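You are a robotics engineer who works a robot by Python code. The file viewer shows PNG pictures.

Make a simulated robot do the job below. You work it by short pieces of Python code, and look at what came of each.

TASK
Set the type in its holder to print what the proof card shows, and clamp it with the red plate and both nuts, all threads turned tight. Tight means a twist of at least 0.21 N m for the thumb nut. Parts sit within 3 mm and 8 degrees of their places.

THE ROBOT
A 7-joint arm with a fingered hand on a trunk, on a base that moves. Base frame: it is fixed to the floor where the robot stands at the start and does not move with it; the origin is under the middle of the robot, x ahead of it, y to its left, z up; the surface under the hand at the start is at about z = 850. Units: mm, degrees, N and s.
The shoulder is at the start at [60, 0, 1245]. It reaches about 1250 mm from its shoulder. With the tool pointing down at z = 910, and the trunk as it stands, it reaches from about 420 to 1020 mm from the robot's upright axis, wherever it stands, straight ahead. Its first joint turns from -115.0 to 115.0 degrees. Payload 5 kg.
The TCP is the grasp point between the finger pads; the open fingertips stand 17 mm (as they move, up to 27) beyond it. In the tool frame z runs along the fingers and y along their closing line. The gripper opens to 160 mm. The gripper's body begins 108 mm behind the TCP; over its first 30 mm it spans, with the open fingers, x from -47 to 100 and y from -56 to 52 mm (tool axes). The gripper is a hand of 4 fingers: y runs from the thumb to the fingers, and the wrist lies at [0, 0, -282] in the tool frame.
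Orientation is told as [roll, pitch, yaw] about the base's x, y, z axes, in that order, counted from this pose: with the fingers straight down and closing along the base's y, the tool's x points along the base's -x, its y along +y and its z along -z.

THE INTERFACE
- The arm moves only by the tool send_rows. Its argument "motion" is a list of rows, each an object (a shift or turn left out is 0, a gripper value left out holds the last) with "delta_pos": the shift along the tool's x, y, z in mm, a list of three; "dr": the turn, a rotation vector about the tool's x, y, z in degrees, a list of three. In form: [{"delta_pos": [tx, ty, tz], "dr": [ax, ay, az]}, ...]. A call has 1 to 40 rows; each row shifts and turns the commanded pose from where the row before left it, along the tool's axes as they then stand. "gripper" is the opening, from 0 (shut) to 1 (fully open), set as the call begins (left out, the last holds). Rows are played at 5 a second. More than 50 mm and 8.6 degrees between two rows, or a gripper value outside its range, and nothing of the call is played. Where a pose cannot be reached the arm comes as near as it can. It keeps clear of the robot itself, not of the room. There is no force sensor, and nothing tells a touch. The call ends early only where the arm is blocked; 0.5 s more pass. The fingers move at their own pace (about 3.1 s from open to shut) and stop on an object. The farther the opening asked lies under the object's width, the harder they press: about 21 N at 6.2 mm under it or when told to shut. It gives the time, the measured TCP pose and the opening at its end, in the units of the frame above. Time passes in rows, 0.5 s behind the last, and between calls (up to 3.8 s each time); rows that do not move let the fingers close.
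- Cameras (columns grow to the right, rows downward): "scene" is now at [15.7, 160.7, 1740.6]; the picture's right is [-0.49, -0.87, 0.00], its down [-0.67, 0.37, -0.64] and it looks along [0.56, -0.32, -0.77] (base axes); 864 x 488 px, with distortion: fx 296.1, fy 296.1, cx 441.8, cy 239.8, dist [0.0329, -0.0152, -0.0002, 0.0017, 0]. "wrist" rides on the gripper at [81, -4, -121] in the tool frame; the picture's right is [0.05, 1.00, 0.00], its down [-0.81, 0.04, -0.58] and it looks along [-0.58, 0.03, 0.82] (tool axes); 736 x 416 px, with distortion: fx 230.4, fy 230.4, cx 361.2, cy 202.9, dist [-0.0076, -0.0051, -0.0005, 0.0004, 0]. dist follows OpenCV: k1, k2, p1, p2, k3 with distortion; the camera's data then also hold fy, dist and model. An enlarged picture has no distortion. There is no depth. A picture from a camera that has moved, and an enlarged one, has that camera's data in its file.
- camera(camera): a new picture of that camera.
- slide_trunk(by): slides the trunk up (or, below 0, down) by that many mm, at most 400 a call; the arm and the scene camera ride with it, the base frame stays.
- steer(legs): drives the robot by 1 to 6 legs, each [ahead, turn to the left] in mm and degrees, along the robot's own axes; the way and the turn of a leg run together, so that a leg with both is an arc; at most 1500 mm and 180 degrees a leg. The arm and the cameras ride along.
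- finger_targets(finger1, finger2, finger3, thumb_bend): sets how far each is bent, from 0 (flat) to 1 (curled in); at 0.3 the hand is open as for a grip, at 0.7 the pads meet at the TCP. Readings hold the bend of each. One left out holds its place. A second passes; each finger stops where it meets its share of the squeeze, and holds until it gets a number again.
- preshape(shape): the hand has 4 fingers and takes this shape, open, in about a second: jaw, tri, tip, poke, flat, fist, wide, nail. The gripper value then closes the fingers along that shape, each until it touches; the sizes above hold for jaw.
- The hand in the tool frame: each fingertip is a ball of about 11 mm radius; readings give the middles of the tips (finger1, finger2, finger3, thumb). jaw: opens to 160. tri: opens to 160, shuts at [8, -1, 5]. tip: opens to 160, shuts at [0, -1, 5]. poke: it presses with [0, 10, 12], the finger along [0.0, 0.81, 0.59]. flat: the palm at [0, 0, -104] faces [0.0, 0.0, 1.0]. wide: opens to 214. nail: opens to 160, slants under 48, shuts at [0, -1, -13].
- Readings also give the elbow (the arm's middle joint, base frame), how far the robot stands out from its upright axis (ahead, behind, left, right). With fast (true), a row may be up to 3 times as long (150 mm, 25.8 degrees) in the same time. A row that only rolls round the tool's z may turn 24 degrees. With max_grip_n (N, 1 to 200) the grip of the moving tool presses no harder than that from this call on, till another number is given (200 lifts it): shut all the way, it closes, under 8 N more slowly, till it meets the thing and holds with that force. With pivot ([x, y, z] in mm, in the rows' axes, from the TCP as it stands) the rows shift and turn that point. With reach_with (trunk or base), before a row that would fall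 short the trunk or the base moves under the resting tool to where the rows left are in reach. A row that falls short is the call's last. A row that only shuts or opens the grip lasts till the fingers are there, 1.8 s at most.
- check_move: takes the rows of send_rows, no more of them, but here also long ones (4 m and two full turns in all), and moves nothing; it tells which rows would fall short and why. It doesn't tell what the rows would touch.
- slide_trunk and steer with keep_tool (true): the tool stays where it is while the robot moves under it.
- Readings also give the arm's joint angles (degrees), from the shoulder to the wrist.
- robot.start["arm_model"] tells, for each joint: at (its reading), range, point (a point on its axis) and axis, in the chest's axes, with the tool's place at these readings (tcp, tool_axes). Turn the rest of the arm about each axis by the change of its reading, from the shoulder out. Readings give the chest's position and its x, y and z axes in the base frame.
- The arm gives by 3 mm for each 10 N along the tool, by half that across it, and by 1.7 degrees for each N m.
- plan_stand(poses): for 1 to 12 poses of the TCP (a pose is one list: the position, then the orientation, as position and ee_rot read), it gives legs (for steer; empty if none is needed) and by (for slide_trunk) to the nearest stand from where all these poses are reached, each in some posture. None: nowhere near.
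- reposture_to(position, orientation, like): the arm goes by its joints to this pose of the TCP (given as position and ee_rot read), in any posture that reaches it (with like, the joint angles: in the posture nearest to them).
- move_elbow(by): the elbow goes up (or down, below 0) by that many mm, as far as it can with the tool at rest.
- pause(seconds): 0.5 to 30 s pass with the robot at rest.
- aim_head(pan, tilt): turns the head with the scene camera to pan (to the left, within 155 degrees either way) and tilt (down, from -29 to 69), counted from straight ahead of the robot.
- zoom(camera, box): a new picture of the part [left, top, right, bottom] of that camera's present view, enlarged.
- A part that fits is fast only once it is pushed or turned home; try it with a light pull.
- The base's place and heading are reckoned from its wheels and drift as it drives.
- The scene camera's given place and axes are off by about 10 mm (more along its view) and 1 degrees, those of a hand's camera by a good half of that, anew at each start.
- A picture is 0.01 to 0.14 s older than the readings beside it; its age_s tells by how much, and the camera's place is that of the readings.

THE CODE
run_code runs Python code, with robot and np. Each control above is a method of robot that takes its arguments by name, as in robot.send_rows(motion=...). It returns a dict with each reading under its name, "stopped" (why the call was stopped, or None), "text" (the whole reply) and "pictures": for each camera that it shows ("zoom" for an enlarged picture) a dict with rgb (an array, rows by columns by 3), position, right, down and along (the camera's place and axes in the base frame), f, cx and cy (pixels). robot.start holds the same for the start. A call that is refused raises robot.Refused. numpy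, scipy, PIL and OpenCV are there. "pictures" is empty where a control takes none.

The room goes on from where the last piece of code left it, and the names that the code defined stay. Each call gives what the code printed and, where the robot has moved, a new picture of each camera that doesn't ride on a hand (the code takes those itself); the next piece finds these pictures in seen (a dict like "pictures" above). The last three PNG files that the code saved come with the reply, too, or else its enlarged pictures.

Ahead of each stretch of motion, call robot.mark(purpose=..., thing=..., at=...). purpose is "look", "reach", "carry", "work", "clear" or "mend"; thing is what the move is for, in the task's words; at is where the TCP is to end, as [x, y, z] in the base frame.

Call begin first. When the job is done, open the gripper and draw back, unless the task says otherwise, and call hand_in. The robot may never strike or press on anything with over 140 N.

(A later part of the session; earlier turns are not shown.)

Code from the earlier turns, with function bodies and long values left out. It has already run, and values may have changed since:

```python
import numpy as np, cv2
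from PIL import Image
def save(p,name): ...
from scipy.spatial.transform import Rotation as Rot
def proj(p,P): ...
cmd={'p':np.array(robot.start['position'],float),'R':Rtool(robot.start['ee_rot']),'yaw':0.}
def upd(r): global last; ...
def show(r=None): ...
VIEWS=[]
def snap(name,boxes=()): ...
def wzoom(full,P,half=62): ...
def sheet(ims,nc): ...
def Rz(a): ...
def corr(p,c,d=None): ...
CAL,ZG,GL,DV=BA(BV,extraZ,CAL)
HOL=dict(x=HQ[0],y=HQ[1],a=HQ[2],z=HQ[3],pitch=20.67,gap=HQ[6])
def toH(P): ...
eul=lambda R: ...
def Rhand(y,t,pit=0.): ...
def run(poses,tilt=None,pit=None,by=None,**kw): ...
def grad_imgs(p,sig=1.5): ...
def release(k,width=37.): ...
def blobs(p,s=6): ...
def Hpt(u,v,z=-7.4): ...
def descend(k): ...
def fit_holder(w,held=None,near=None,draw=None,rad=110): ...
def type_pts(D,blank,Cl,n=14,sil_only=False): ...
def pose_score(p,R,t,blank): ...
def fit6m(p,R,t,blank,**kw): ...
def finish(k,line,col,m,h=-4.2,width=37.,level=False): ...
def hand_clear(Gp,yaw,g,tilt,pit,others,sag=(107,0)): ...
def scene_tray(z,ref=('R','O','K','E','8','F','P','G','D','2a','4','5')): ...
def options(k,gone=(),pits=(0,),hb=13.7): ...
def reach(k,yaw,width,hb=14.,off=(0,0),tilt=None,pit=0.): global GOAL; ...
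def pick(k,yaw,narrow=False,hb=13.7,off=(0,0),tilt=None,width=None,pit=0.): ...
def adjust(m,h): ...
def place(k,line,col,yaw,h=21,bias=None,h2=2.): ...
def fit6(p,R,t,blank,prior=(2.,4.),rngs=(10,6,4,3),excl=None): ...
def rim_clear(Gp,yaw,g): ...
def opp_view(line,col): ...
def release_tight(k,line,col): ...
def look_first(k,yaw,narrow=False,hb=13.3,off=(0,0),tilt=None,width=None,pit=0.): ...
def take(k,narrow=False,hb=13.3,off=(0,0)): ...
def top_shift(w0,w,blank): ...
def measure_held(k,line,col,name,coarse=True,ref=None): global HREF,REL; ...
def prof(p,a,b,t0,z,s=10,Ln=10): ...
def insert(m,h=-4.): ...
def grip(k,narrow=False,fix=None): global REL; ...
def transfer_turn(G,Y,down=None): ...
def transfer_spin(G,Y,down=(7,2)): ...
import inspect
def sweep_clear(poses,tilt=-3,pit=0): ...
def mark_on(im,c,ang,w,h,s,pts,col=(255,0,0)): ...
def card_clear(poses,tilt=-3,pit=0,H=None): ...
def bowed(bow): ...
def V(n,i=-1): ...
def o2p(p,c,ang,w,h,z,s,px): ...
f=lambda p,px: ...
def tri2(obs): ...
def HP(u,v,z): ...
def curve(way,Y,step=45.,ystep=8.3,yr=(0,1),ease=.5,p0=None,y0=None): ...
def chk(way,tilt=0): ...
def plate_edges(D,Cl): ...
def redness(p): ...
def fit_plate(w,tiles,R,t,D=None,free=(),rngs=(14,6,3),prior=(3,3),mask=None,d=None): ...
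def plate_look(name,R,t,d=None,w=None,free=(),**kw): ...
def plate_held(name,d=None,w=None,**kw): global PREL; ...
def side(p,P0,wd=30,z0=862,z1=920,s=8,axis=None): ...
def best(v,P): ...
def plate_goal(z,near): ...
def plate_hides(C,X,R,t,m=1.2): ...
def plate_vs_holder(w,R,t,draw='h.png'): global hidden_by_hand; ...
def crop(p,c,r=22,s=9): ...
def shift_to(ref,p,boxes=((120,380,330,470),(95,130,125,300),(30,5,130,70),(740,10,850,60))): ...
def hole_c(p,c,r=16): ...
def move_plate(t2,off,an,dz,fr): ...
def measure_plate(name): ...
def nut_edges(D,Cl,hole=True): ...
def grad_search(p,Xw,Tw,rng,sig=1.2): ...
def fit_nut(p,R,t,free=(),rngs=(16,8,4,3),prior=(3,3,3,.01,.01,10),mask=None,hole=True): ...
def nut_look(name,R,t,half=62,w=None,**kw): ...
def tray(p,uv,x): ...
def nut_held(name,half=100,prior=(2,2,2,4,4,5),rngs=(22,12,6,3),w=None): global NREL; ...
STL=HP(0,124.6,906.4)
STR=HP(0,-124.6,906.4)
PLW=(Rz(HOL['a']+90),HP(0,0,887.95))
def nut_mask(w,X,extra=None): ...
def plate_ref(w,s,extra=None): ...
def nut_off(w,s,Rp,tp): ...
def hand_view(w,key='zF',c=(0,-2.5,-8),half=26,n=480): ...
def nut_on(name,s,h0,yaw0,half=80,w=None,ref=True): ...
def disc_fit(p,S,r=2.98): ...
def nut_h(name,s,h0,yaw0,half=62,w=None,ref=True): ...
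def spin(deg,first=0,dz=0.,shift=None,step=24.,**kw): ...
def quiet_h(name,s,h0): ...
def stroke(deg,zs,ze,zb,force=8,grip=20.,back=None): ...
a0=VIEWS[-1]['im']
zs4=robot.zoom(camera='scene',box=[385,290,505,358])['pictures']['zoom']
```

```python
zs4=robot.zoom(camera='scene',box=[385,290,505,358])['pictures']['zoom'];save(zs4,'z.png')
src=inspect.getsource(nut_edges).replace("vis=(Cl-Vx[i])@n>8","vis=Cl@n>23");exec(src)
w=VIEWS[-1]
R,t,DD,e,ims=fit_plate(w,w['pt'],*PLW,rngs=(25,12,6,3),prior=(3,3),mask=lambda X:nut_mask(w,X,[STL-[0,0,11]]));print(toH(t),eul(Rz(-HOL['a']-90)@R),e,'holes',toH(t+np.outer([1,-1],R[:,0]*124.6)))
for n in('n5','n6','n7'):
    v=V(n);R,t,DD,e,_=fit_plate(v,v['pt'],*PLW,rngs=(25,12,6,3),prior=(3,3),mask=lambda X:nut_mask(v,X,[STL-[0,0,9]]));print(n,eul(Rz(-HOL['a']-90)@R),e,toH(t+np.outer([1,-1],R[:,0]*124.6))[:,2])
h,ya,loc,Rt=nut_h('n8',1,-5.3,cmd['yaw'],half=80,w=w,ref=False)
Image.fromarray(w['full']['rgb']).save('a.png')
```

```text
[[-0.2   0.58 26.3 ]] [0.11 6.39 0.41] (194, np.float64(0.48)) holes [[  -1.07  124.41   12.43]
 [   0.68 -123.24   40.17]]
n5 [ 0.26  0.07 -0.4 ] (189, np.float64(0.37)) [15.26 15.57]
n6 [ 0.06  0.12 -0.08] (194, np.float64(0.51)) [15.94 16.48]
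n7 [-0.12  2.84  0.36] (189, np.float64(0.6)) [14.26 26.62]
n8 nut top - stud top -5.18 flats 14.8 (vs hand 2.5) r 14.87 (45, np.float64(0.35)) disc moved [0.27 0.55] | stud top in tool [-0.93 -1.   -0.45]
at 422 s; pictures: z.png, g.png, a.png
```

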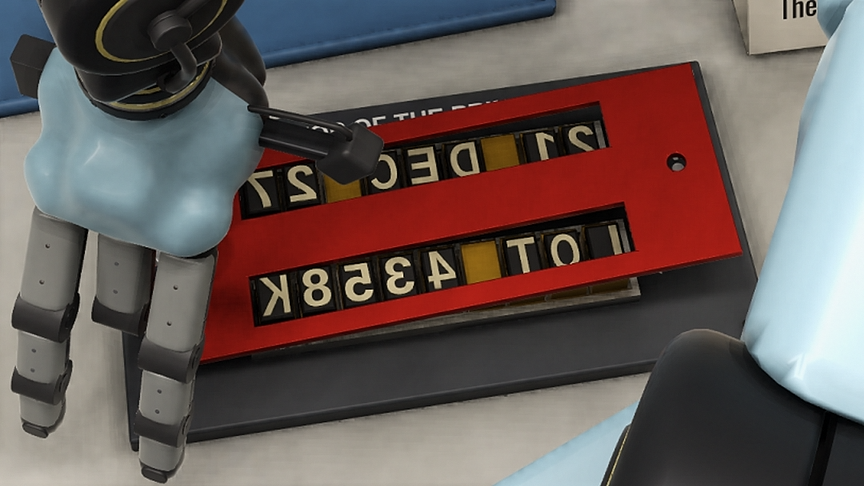

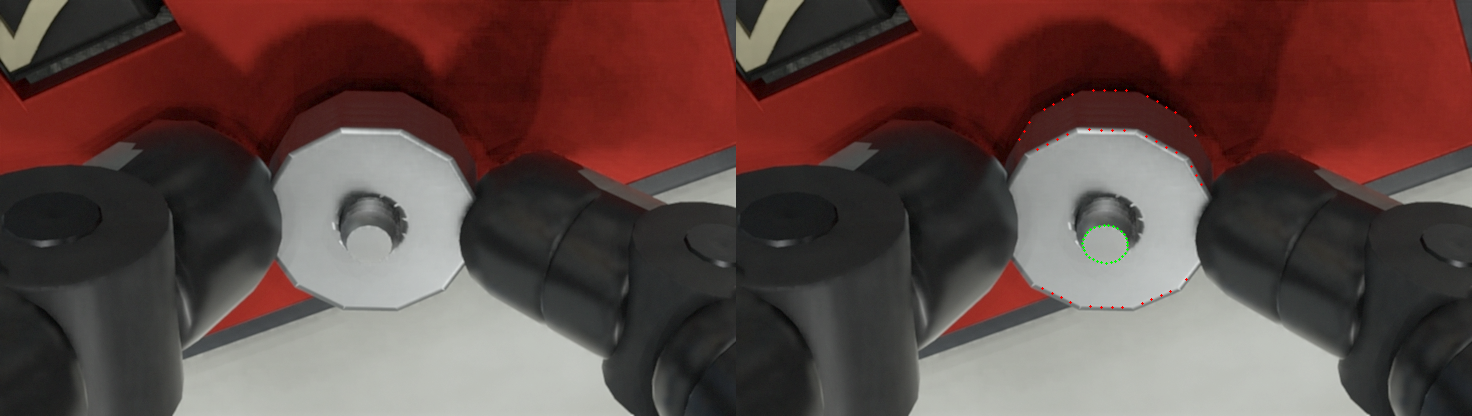

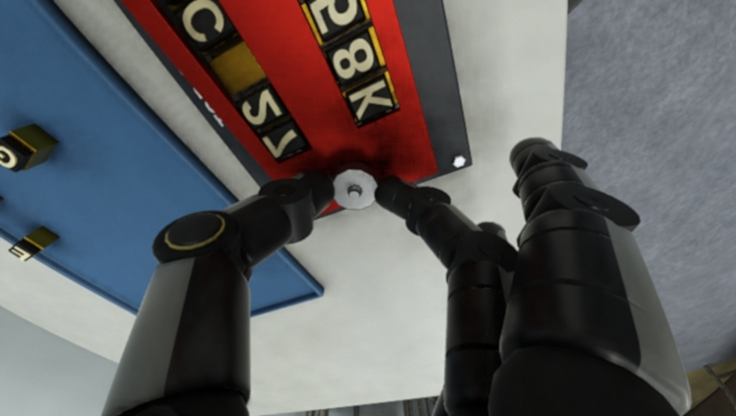

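```python
def plate_scene(name='z.png'):
    z=robot.zoom(camera='scene',box=[385,290,505,358])['pictures']['zoom'];save(z,name);return z
def plate_tilt(name,s=1):
    w=snap(name);fc=corr(w['full'],CAL);R,t=PLW;w['pt']=[]
    for x,y,hw in((128,0,115),(88,0,115),(45,0,130)):
        P=t+R@[s*x,y,0];uv=proj(fc,P)[0]
        if (P-fc['position'])@fc['along']>30 and -20<uv[0]<756 and -20<uv[1]<436: w['pt'].append(wzoom(fc,P,hw))
    R,t,DD,e,ims=fit_plate(w,w['pt'],*PLW,rngs=(25,12,6,3),prior=(3,3),mask=lambda X:nut_mask(w,X,[(STL if s>0 else STR)-[0,0,10]]))
    print(name,'plate angles',eul(Rz(-HOL['a']-90)@R),e,'holes',toH(t+np.outer([1,-1],R[:,0]*124.6)).round(1).tolist());Image.fromarray(sheet(ims+[w['full']['rgb']],2)).save('a.png');return w
robot.mark(purpose="mend",thing="red plate",at=(cmd['p']+[0,0,3.5]).tolist())
G=cmd['p'].copy();run([(G,cmd['yaw'])]+[(G+[0,0,h],cmd['yaw']) for h in(.9,1.8,2.7,3.5)],gripper=37/160);show();print(last['fingertips'])
w=plate_tilt('t1');z=plate_scene()
```

```text
t 424.7 pos [452.8, 17.5, 908.3] rot [-0.3, -0.1, 42.5] w 36.0 stopped None | cmd [450.04  18.47 907.5 ] -317.5
[[29.9, 125.2, -14.6], [0.3, 29.0, 6.1], [-29.8, 125.5, -14.9], [-0.2, -31.6, 2.7]]
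t1 plate angles [0.31 6.41 0.49] (185, np.float64(0.41)) holes [[-0.6, 123.5, 12.6], [1.5, -124.2, 40.4]]
at 425 s; pictures: scene, a.png, z.png
```

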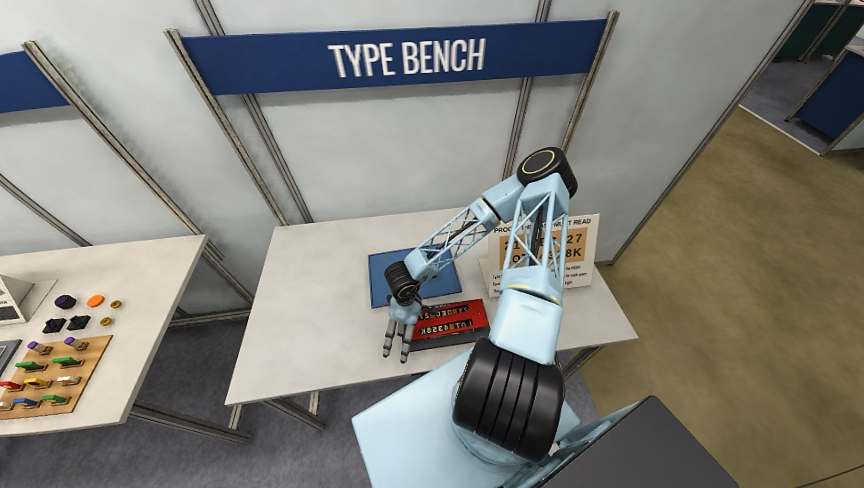

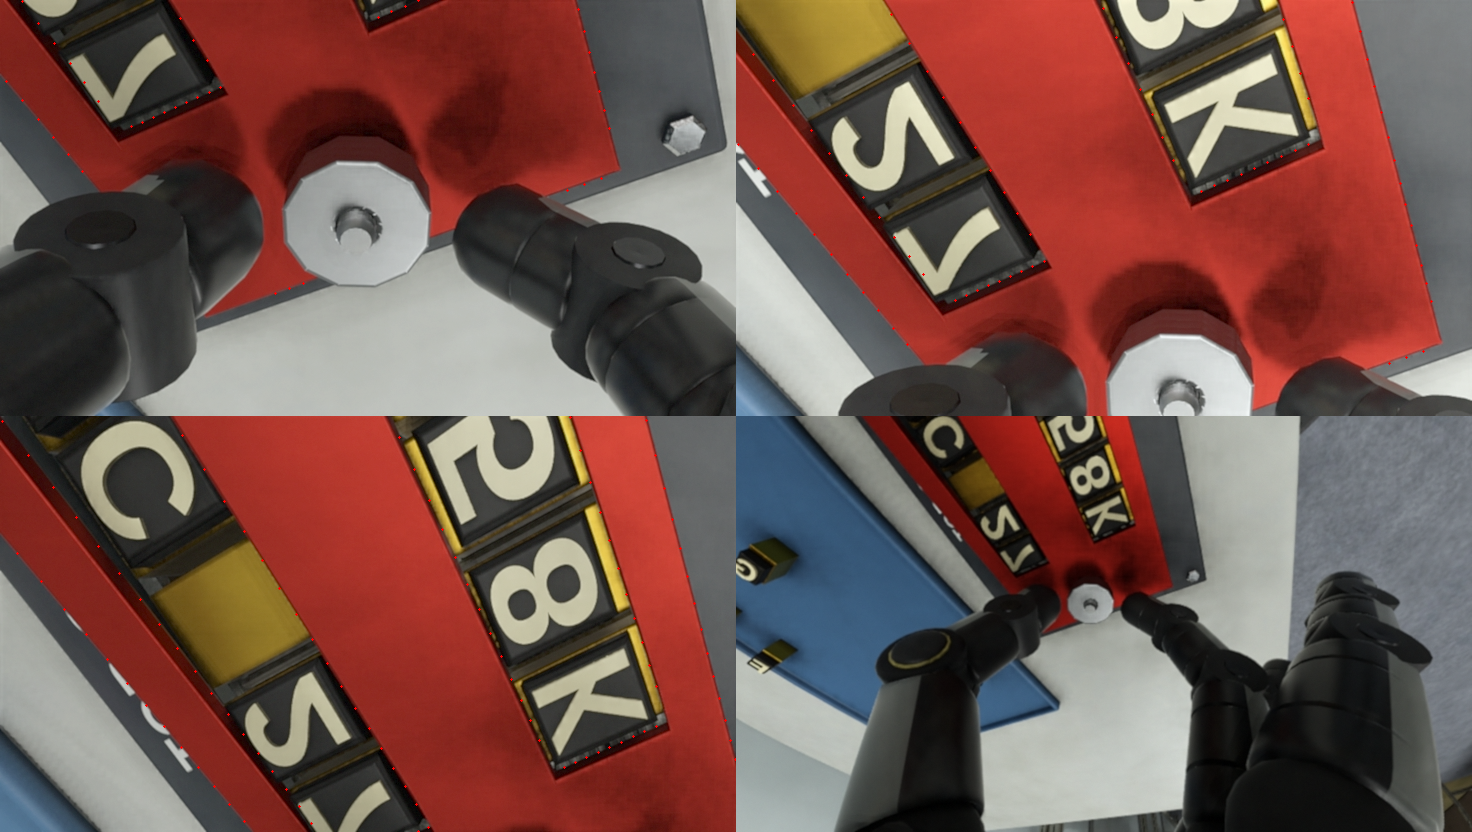

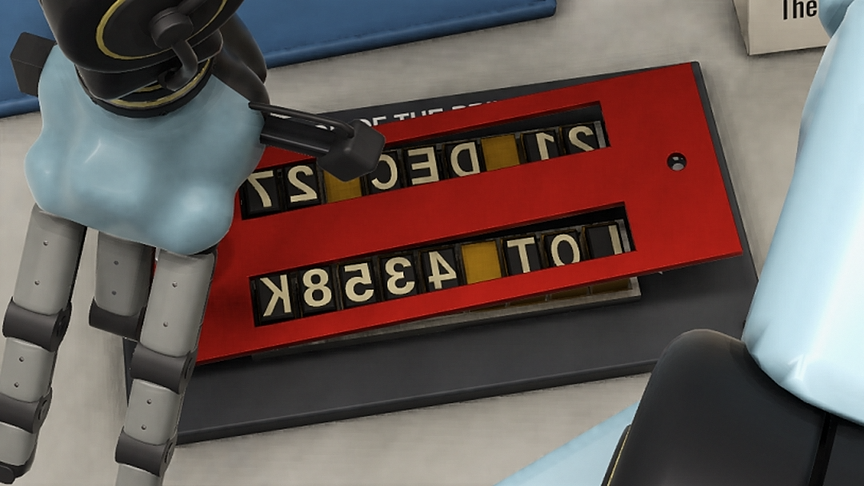

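```python
robot.mark(purpose="mend",thing="nut",at=G.tolist())
run([(G+[0,0,1.5],cmd['yaw']),(G,cmd['yaw'])])
upd(robot.finger_targets(finger1=0.02,finger2=.72,finger3=0.02,thumb_bend=.72));show();print(last['fingertips'],last['bend'])
h,ya,loc,Rt=nut_h('t2',1,-5.2,cmd['yaw'],half=80,ref=False)
```

```text
t 426.6 pos [452.4, 16.7, 904.4] rot [-0.5, 0.1, 42.6] w 141.3 stopped None | cmd [450.04  18.47 904.  ] -317.5
[[29.7, 124.0, -14.0], [0.1, 22.9, 6.8], [-29.8, 125.5, -14.9], [0.4, -27.2, 4.5]] [0.02, 0.64, 0.02, 0.64]
t2 nut top - stud top -5.19 flats 15.7 (vs hand 3.1) r 14.82 (46, np.float64(0.55)) disc moved [-0.37  0.88] | stud top in tool [-0.95 -1.19 -0.66]
at 427 s; pictures: scene, g.png
```

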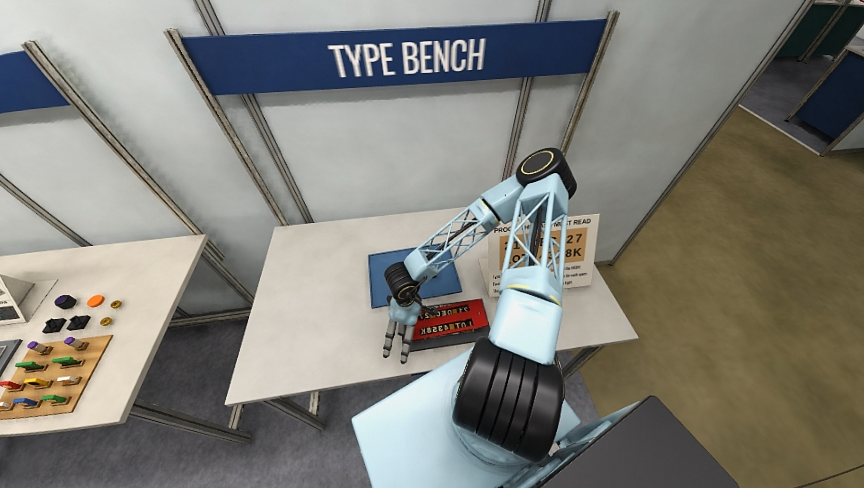

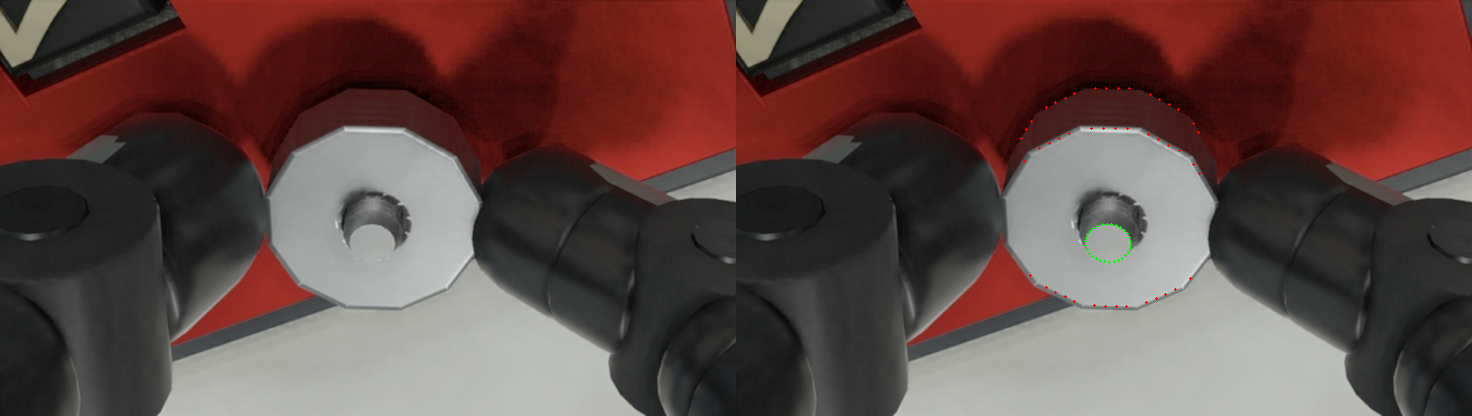

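```python
spin(-210,dz=-.7)
w=snap('t3');fc=corr(w['full'],CAL);zz=wzoom(fc,STR,45);Image.fromarray(np.hstack([w['full']['rgb'],zz['rgb']])).save('b.png')
h,ya,loc,Rt=nut_h('t3',1,-4.5,cmd['yaw'],half=80,ref=False,w=w)
```

```text
t 429.2 pos [452.7, 16.4, 904.6] rot [0.3, 0.0, -107.3] w 140.1 stopped None | cmd [450.04  18.47 904.7 ] -107.5
    [[29.7, 124.0, -14.0], [0.1, 22.9, 6.8], [-29.8, 125.5, -14.9], [-0.1, -26.4, 5.8]] [15.7, 57.1, 18.0, 135.7, 52.9, -19.0, -39.8]
t3 nut top - stud top -4.86 flats 20.2 (vs hand 7.7) r 14.79 (45, np.float64(0.28)) disc moved [-0.61 -0.31] | stud top in tool [-1.76 -0.88 -0.35]
at 429 s; pictures: scene, b.png, g.png
```

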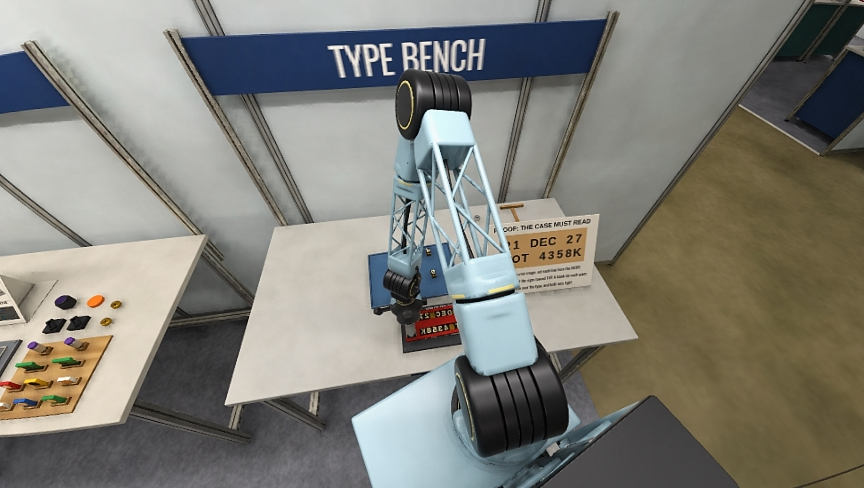

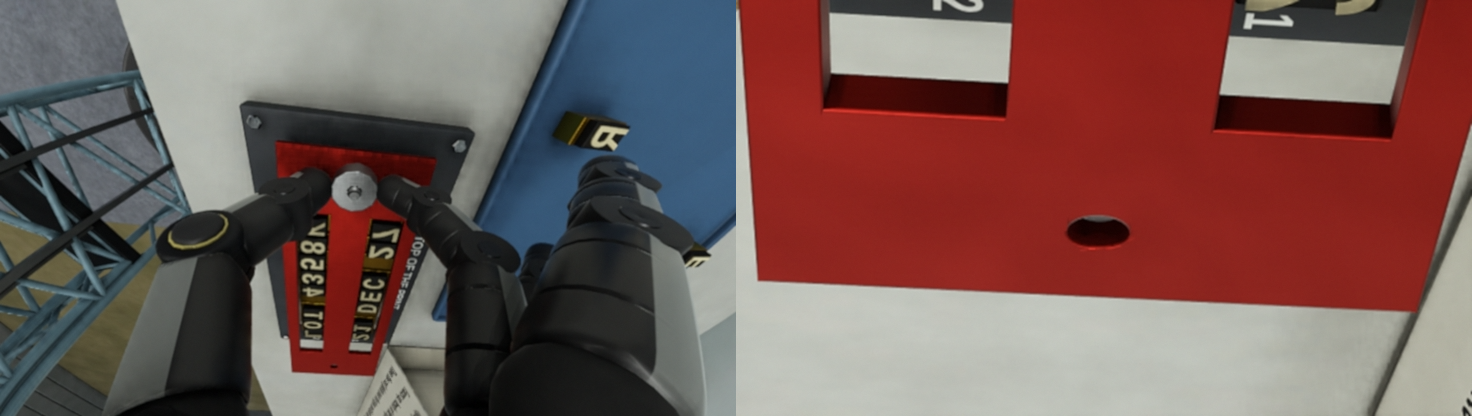

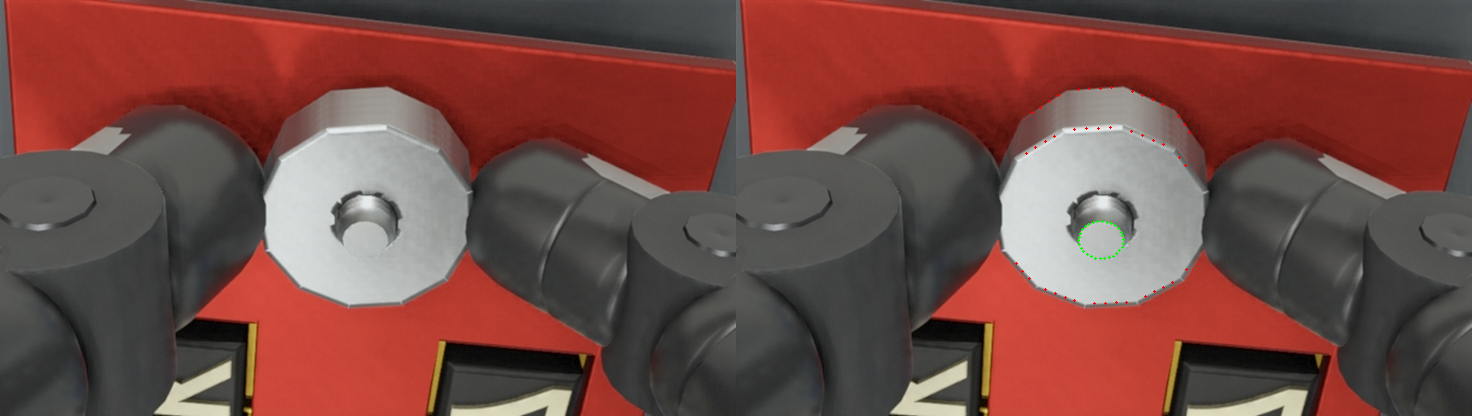

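```python
def plate_far(w,R0_=None):
    fc=corr(w['full'],CAL);R,t=PLW
    if R0_ is not None: R=Rz(HOL['a']+90)@Rot.from_euler('y',R0_,degrees=True).as_matrix();t=HP(0,91,887.95)-R[:,0]*91
    w['pt']=[wzoom(fc,t+R@[x,0,0],hw) for x,hw in((125,115),(50,95),(-40,70),(-120,55))]
    R,t,DD,e,ims=fit_plate(w,w['pt'],R,t,rngs=(30,14,6,3),prior=(3,3),mask=lambda X:nut_mask(w,X,[STL-[0,0,10]]))
    print('plate angles',eul(Rz(-HOL['a']-90)@R),e,'holes',toH(t+np.outer([1,-1],R[:,0]*124.6)).round(1).tolist());Image.fromarray(sheet(ims,2)).save('a.png');return R,t
R,t=plate_far(w,5.7)
```

```text
plate angles [-0.13  5.47  0.07] (420, np.float64(0.39)) holes [[-0.7, 124.9, 13.1], [-0.4, -123.2, 36.8]]
at 429 s; pictures: a.png
```

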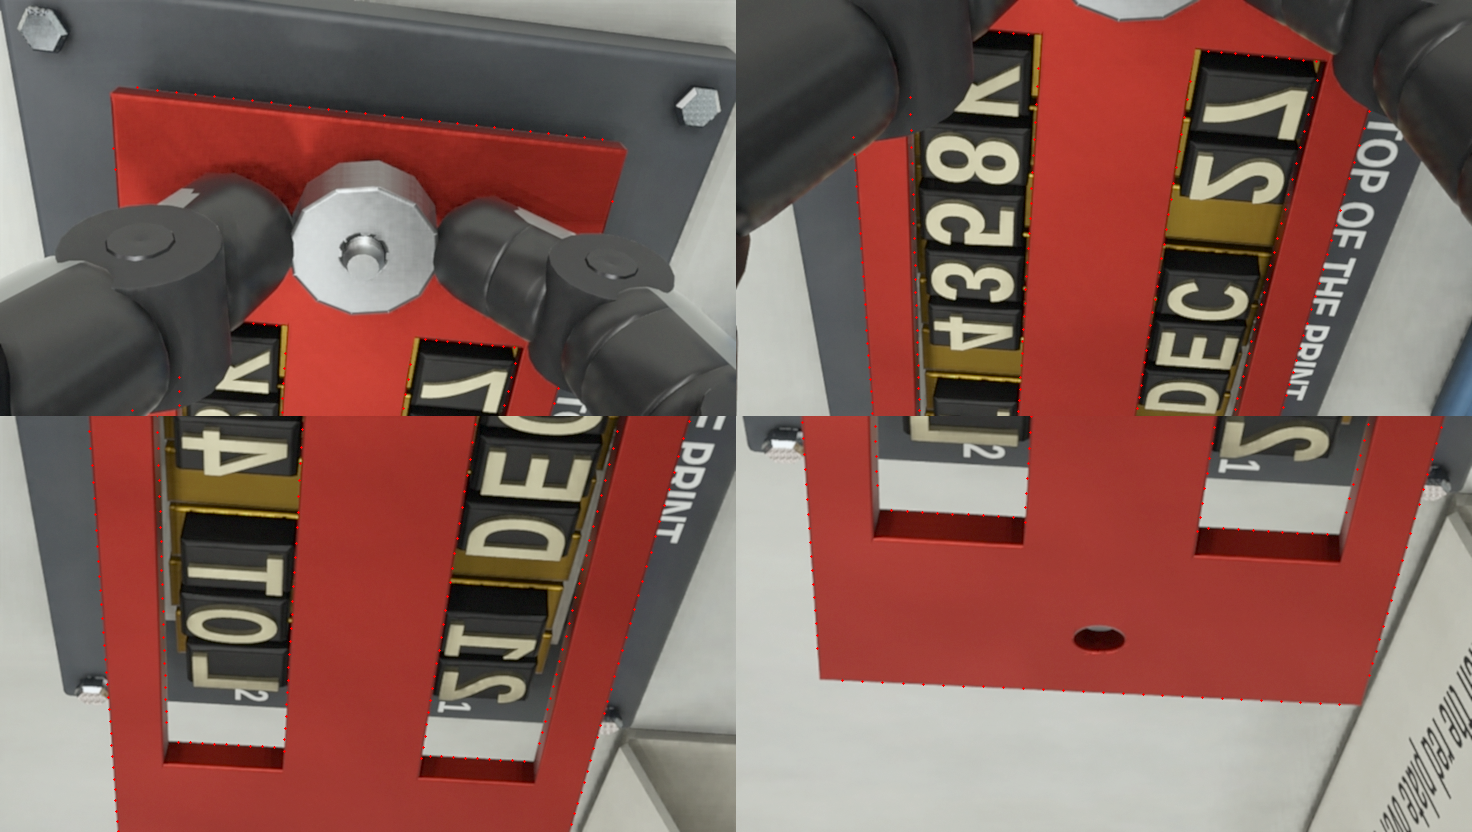

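```python
spin(0,first=1,gripper=20/160,max_grip_n=10)
upd(robot.finger_targets(finger1=0.02,finger3=0.02));print(last['fingertips'],last['bend'])
h,ya,loc,Rt=nut_h('t4',1,-4.8,cmd['yaw'],half=80,ref=False)
```

```text
t 429.9 pos [452.4, 16.3, 904.4] rot [0.2, -0.2, -107.7] w 21.5 stopped None | cmd [450.04  18.47 904.7 ] -107.5
    [[29.7, 124.0, -14.0], [0.3, 24.4, 6.5], [-29.8, 125.5, -14.9], [-0.4, -27.4, 5.4]] [15.8, 57.3, 18.1, 135.7, 53.1, -19.2, -39.7]
[[29.7, 124.0, -14.0], [-0.3, 24.8, 7.1], [-29.8, 125.5, -14.9], [-0.5, -25.5, 6.0]] [0.02, 0.63, 0.02, 0.65]
t4 nut top - stud top -4.85 flats 20.4 (vs hand 8.0) r 14.66 (48, np.float64(0.27)) disc moved [-0.77  0.61] | stud top in tool [-0.89 -0.66 -1.11]
at 431 s; pictures: scene, g.png
```

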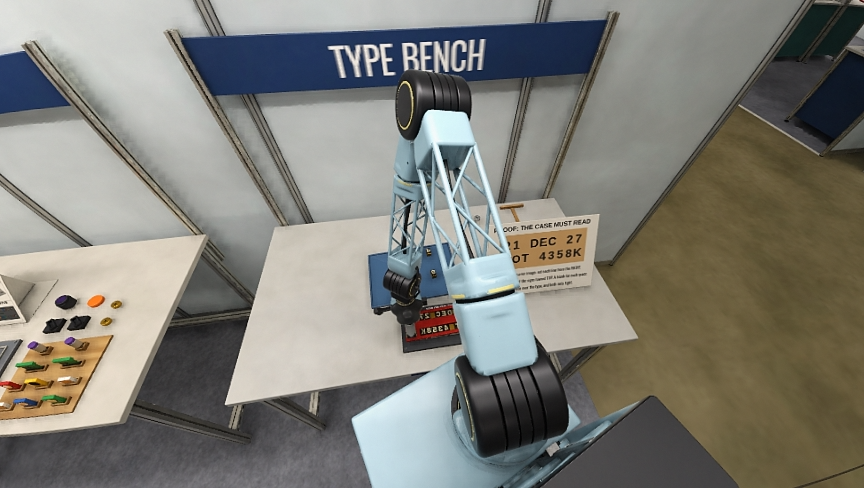

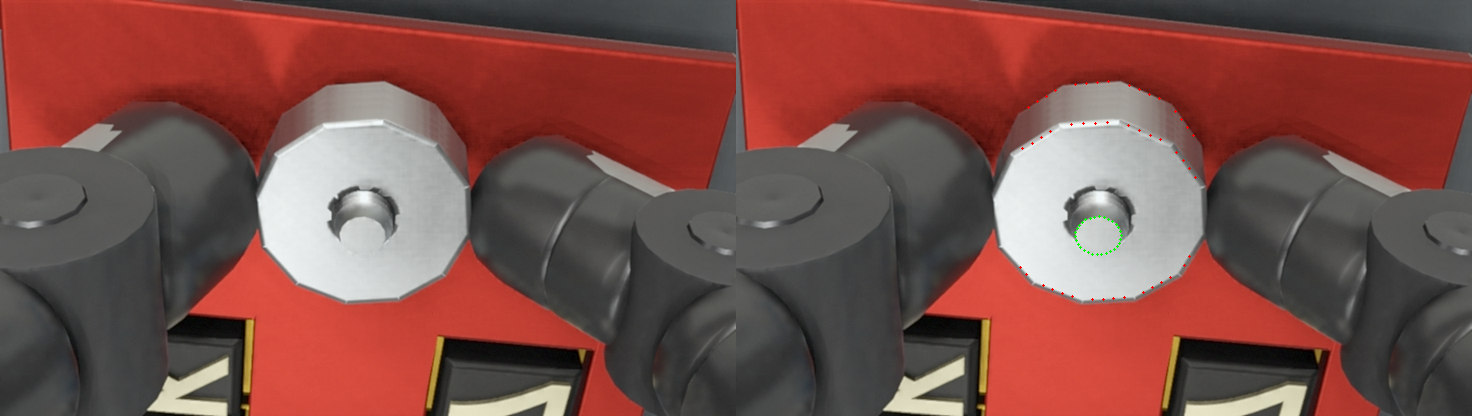

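```python
spin(0,first=3,gripper=18/160,max_grip_n=9)
t_=np.array(last['fingertips']);assert t_[1,1]-t_[3,1]<49.3,'still light'
spin(-240,dz=-.8)
w=plate_tilt('t5');h,ya,loc,Rt=nut_h('t5',1,-4,cmd['yaw'],half=80,ref=False,w=w)
```

```text
t 432.2 pos [452.1, 16.3, 903.9] rot [0.3, -0.2, -107.7] w 21.1 stopped None | cmd [450.04  18.47 904.7 ] -107.5
    [[30.2, 99.7, 3.1], [0.6, 23.3, 7.0], [-30.2, 99.1, 1.6], [0.2, -24.1, 5.0]] [15.9, 57.4, 18.2, 135.7, 53.0, -19.5, -39.5]
t 434.7 pos [453.1, 16.5, 905.3] rot [0.3, 0.0, 133.0] w 21.2 stopped None | cmd [450.04  18.47 905.5 ] 132.5
    [[30.3, 96.1, 3.7], [0.6, 23.3, 7.0], [-30.0, 95.5, 5.0], [-0.3, -23.9, 5.4]] [-19.4, 56.7, -16.6, 135.5, -52.1, -17.3, -162.0]
t5 plate angles [ 0.24  3.76 -0.14] (140, np.float64(0.26)) holes [[-0.1, 125.8, 13.4], [-0.7, -122.9, 29.8]]
t5 nut top - stud top -3.88 flats 23.5 (vs hand 10.7) r 14.89 (42, np.float64(0.24)) disc moved [-0.61  1.04] | stud top in tool [-1.92 -0.12  0.9 ]
at 435 s; pictures: scene, a.png, g.png
```

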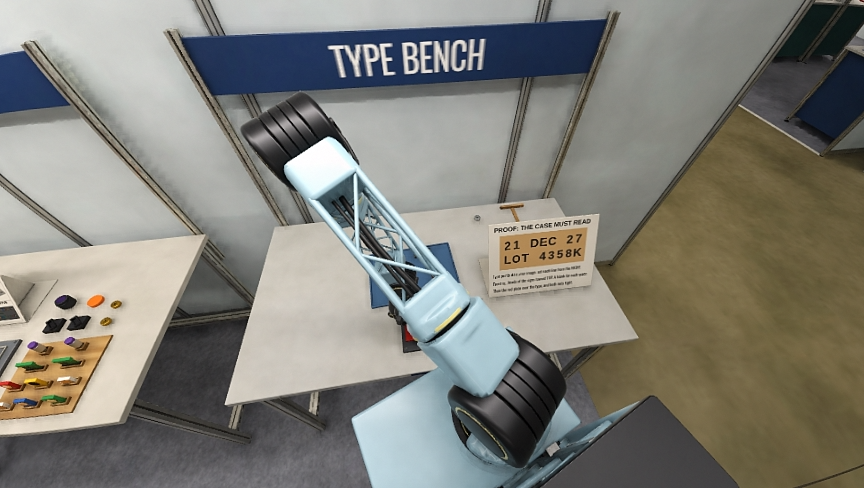

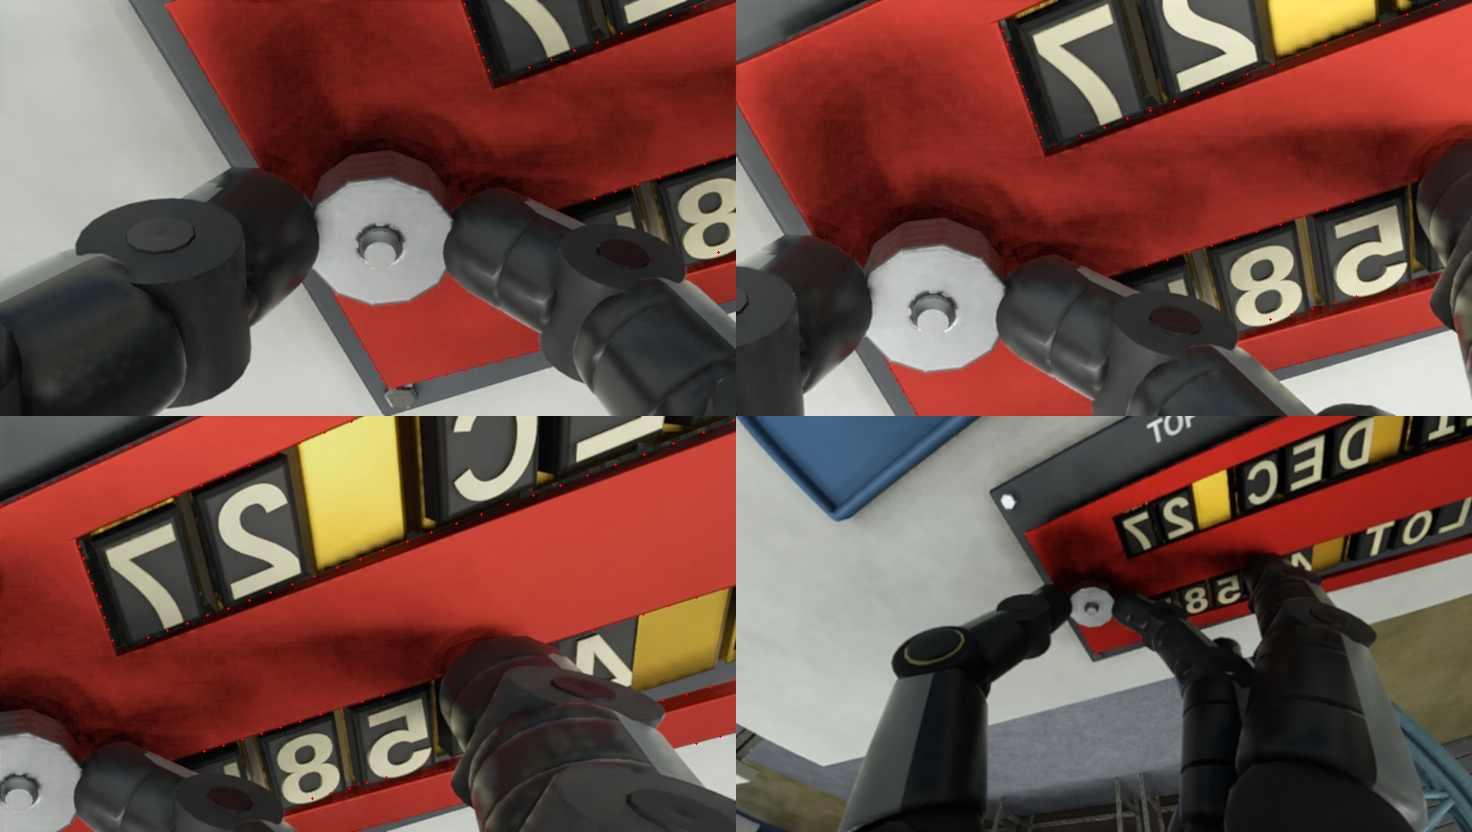

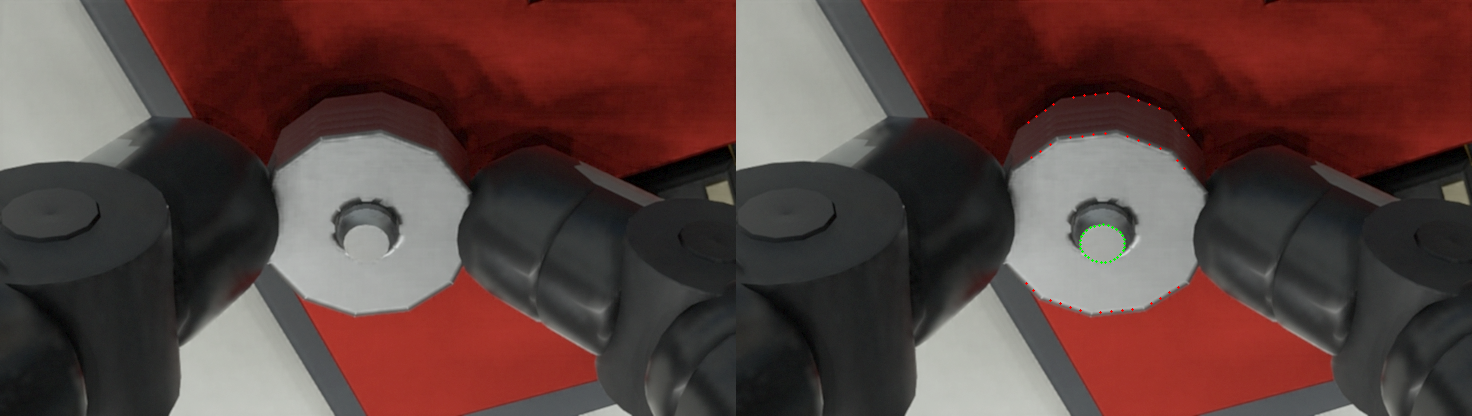

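```python
def rewind(deg,zs,zb,width=37.):
    """open and roll the empty hand; deg>0 clockwise"""
    z=cmd['p'][2];n=int(np.ceil(abs(deg)/24));zz=np.interp(np.arange(n+1),[0,min(2,n/3),max(n-3,n*2/3),n],[z,zb,zb,zs])
    rows=[{"delta_pos":[0,0,0],"dr":[0,0,0]}]+[{"delta_pos":[0,0,float(zz[i]-zz[i+1])],"dr":[0,0,deg/n]} for i in range(n)]
    t=robot.check_move(motion=rows)['text'];assert t.startswith('every row'),t
    r=robot.send_rows(motion=rows,gripper=width/160);Y=cmd['yaw']-deg;cmd.update(p=np.r_[cmd['p'][:2],zs],yaw=Y,R=Rhand(Y,0,0));upd(r);show();assert not r['stopped']
rewind(469.3,905.6,908.);print(last['shape'],last['fingertips']);z=plate_scene()
spin(-480,first=1,dz=-1.7,gripper=20/160,max_grip_n=8)
w=plate_tilt('t6');h,ya,loc,Rt=nut_h('t6',1,-2.3,cmd['yaw'],half=80,ref=False,w=w)
```

```text
t 440.9 pos [451.9, 17.6, 904.4] rot [-0.4, 0.0, 23.0] w 37.6 stopped None | cmd [450.04  18.47 905.6 ] -336.8
tip [[30.3, 125.1, -14.7], [-0.1, 29.0, 6.5], [-30.4, 124.9, -15.6], [0.1, -30.5, 4.3]]
t 446.8 pos [452.7, 16.3, 907.2] rot [0.0, 0.0, 143.5] w 25.1 stopped None | cmd [450.04  18.47 907.3 ] 143.2
    [[30.4, 94.8, 5.3], [0.2, 21.7, 6.4], [-29.7, 95.3, 4.6], [0.6, -24.3, 2.8]] [-21.7, 57.1, -19.3, 135.7, -56.3, -19.6, -167.8]
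t6 plate angles [-0.07  1.43 -0.3 ] (148, np.float64(0.26)) holes [[-0.2, 124.2, 14.6], [-1.5, -124.9, 20.8]]
t6 nut top - stud top -2.19 flats 12.6 (vs hand -10.8) r 14.85 (42, np.float64(0.17)) disc moved [-1.11 -0.01] | stud top in tool [-1.18 -0.64  2.82]
at 447 s; pictures: scene, z.png, a.png, g.png
```

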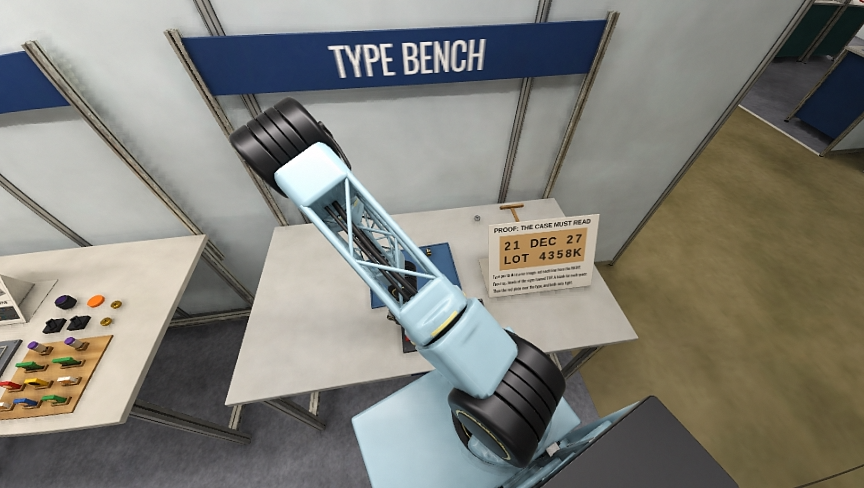

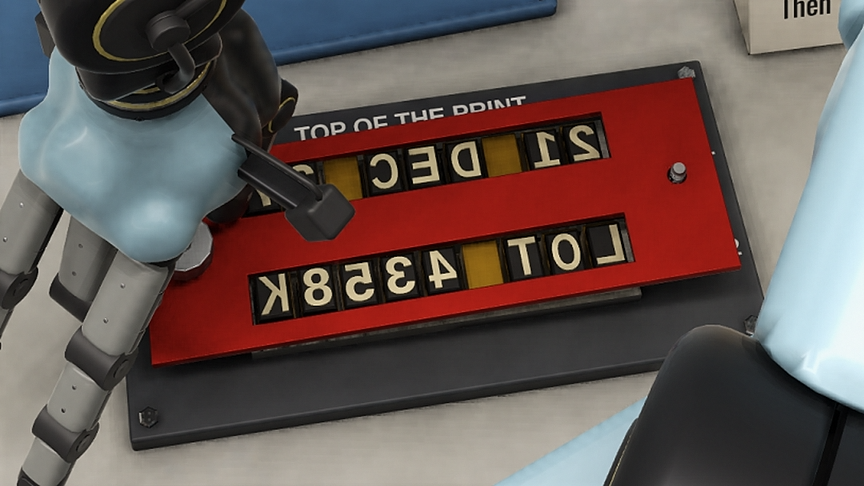

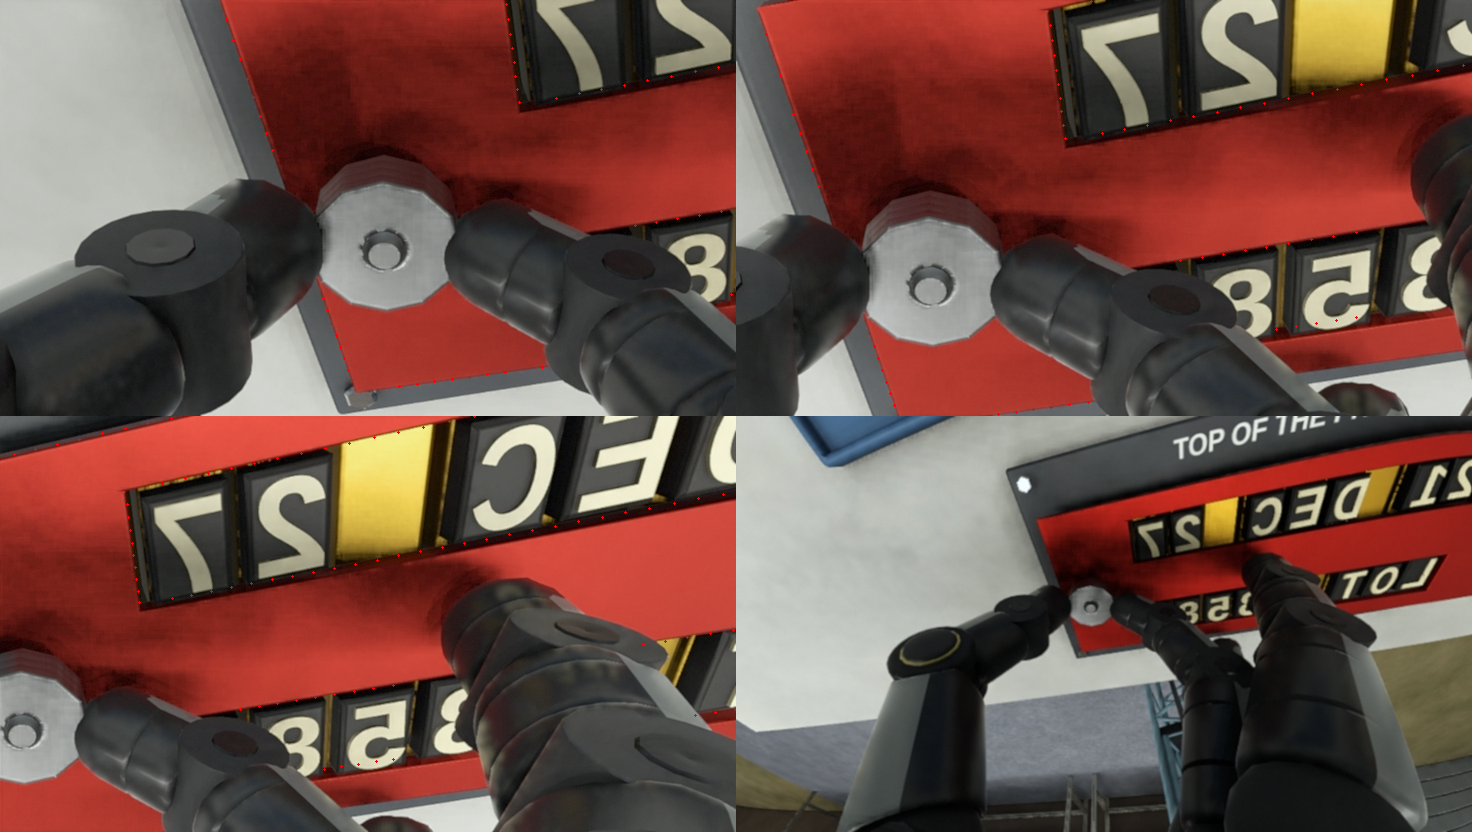

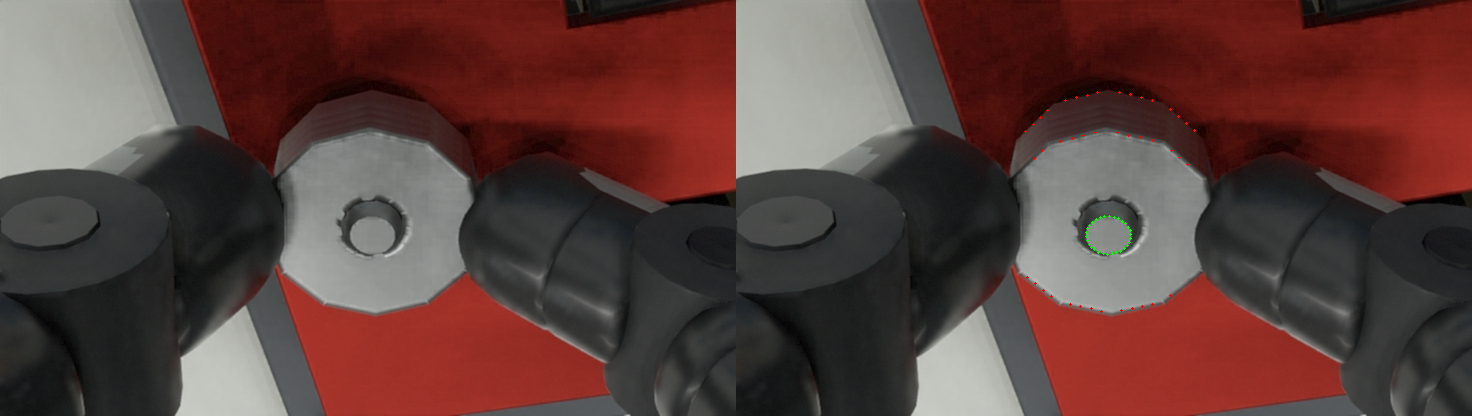

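```python
zc=robot.zoom(camera='scene',box=[460,215,620,305])['pictures']['zoom'];save(zc,'z.png')
Image.fromarray(np.vstack([np.hstack([V('pP3')['full']['rgb'],V('s2b')['full']['rgb']]),np.hstack([V('t3')['full']['rgb'],V('sL')['full']['rgb']])])).save('a.png')
q=corr(V('t3')['full'],CAL);ims=[]
u,zz_=np.meshgrid(np.linspace(-90,90,1080),np.linspace(872,842,180))
for v_ in(157,):
    P=np.array([HOL['x'],HOL['y'],0])+u[...,None]*(Rz(HOL['a'])@[1,0,0])+v_*(Rz(HOL['a'])@[0,1,0])+zz_[...,None]*np.array([0,0,1.])
    uv=proj(q,P.reshape(-1,3)).reshape(u.shape+(2,)).astype(np.float32);im=(255*(cv2.remap(q['rgb'],uv[...,0],uv[...,1],cv2.INTER_CUBIC)/255.)**.6).astype(np.uint8)
    for z_ in(866,860,855,850): im[int((872-z_)*6),::8]=(255,0,0)
    ims.append(im)
Image.fromarray(np.vstack(ims)).save('b.png')
```

```text
at 447 s; pictures: z.png, a.png, b.png
```

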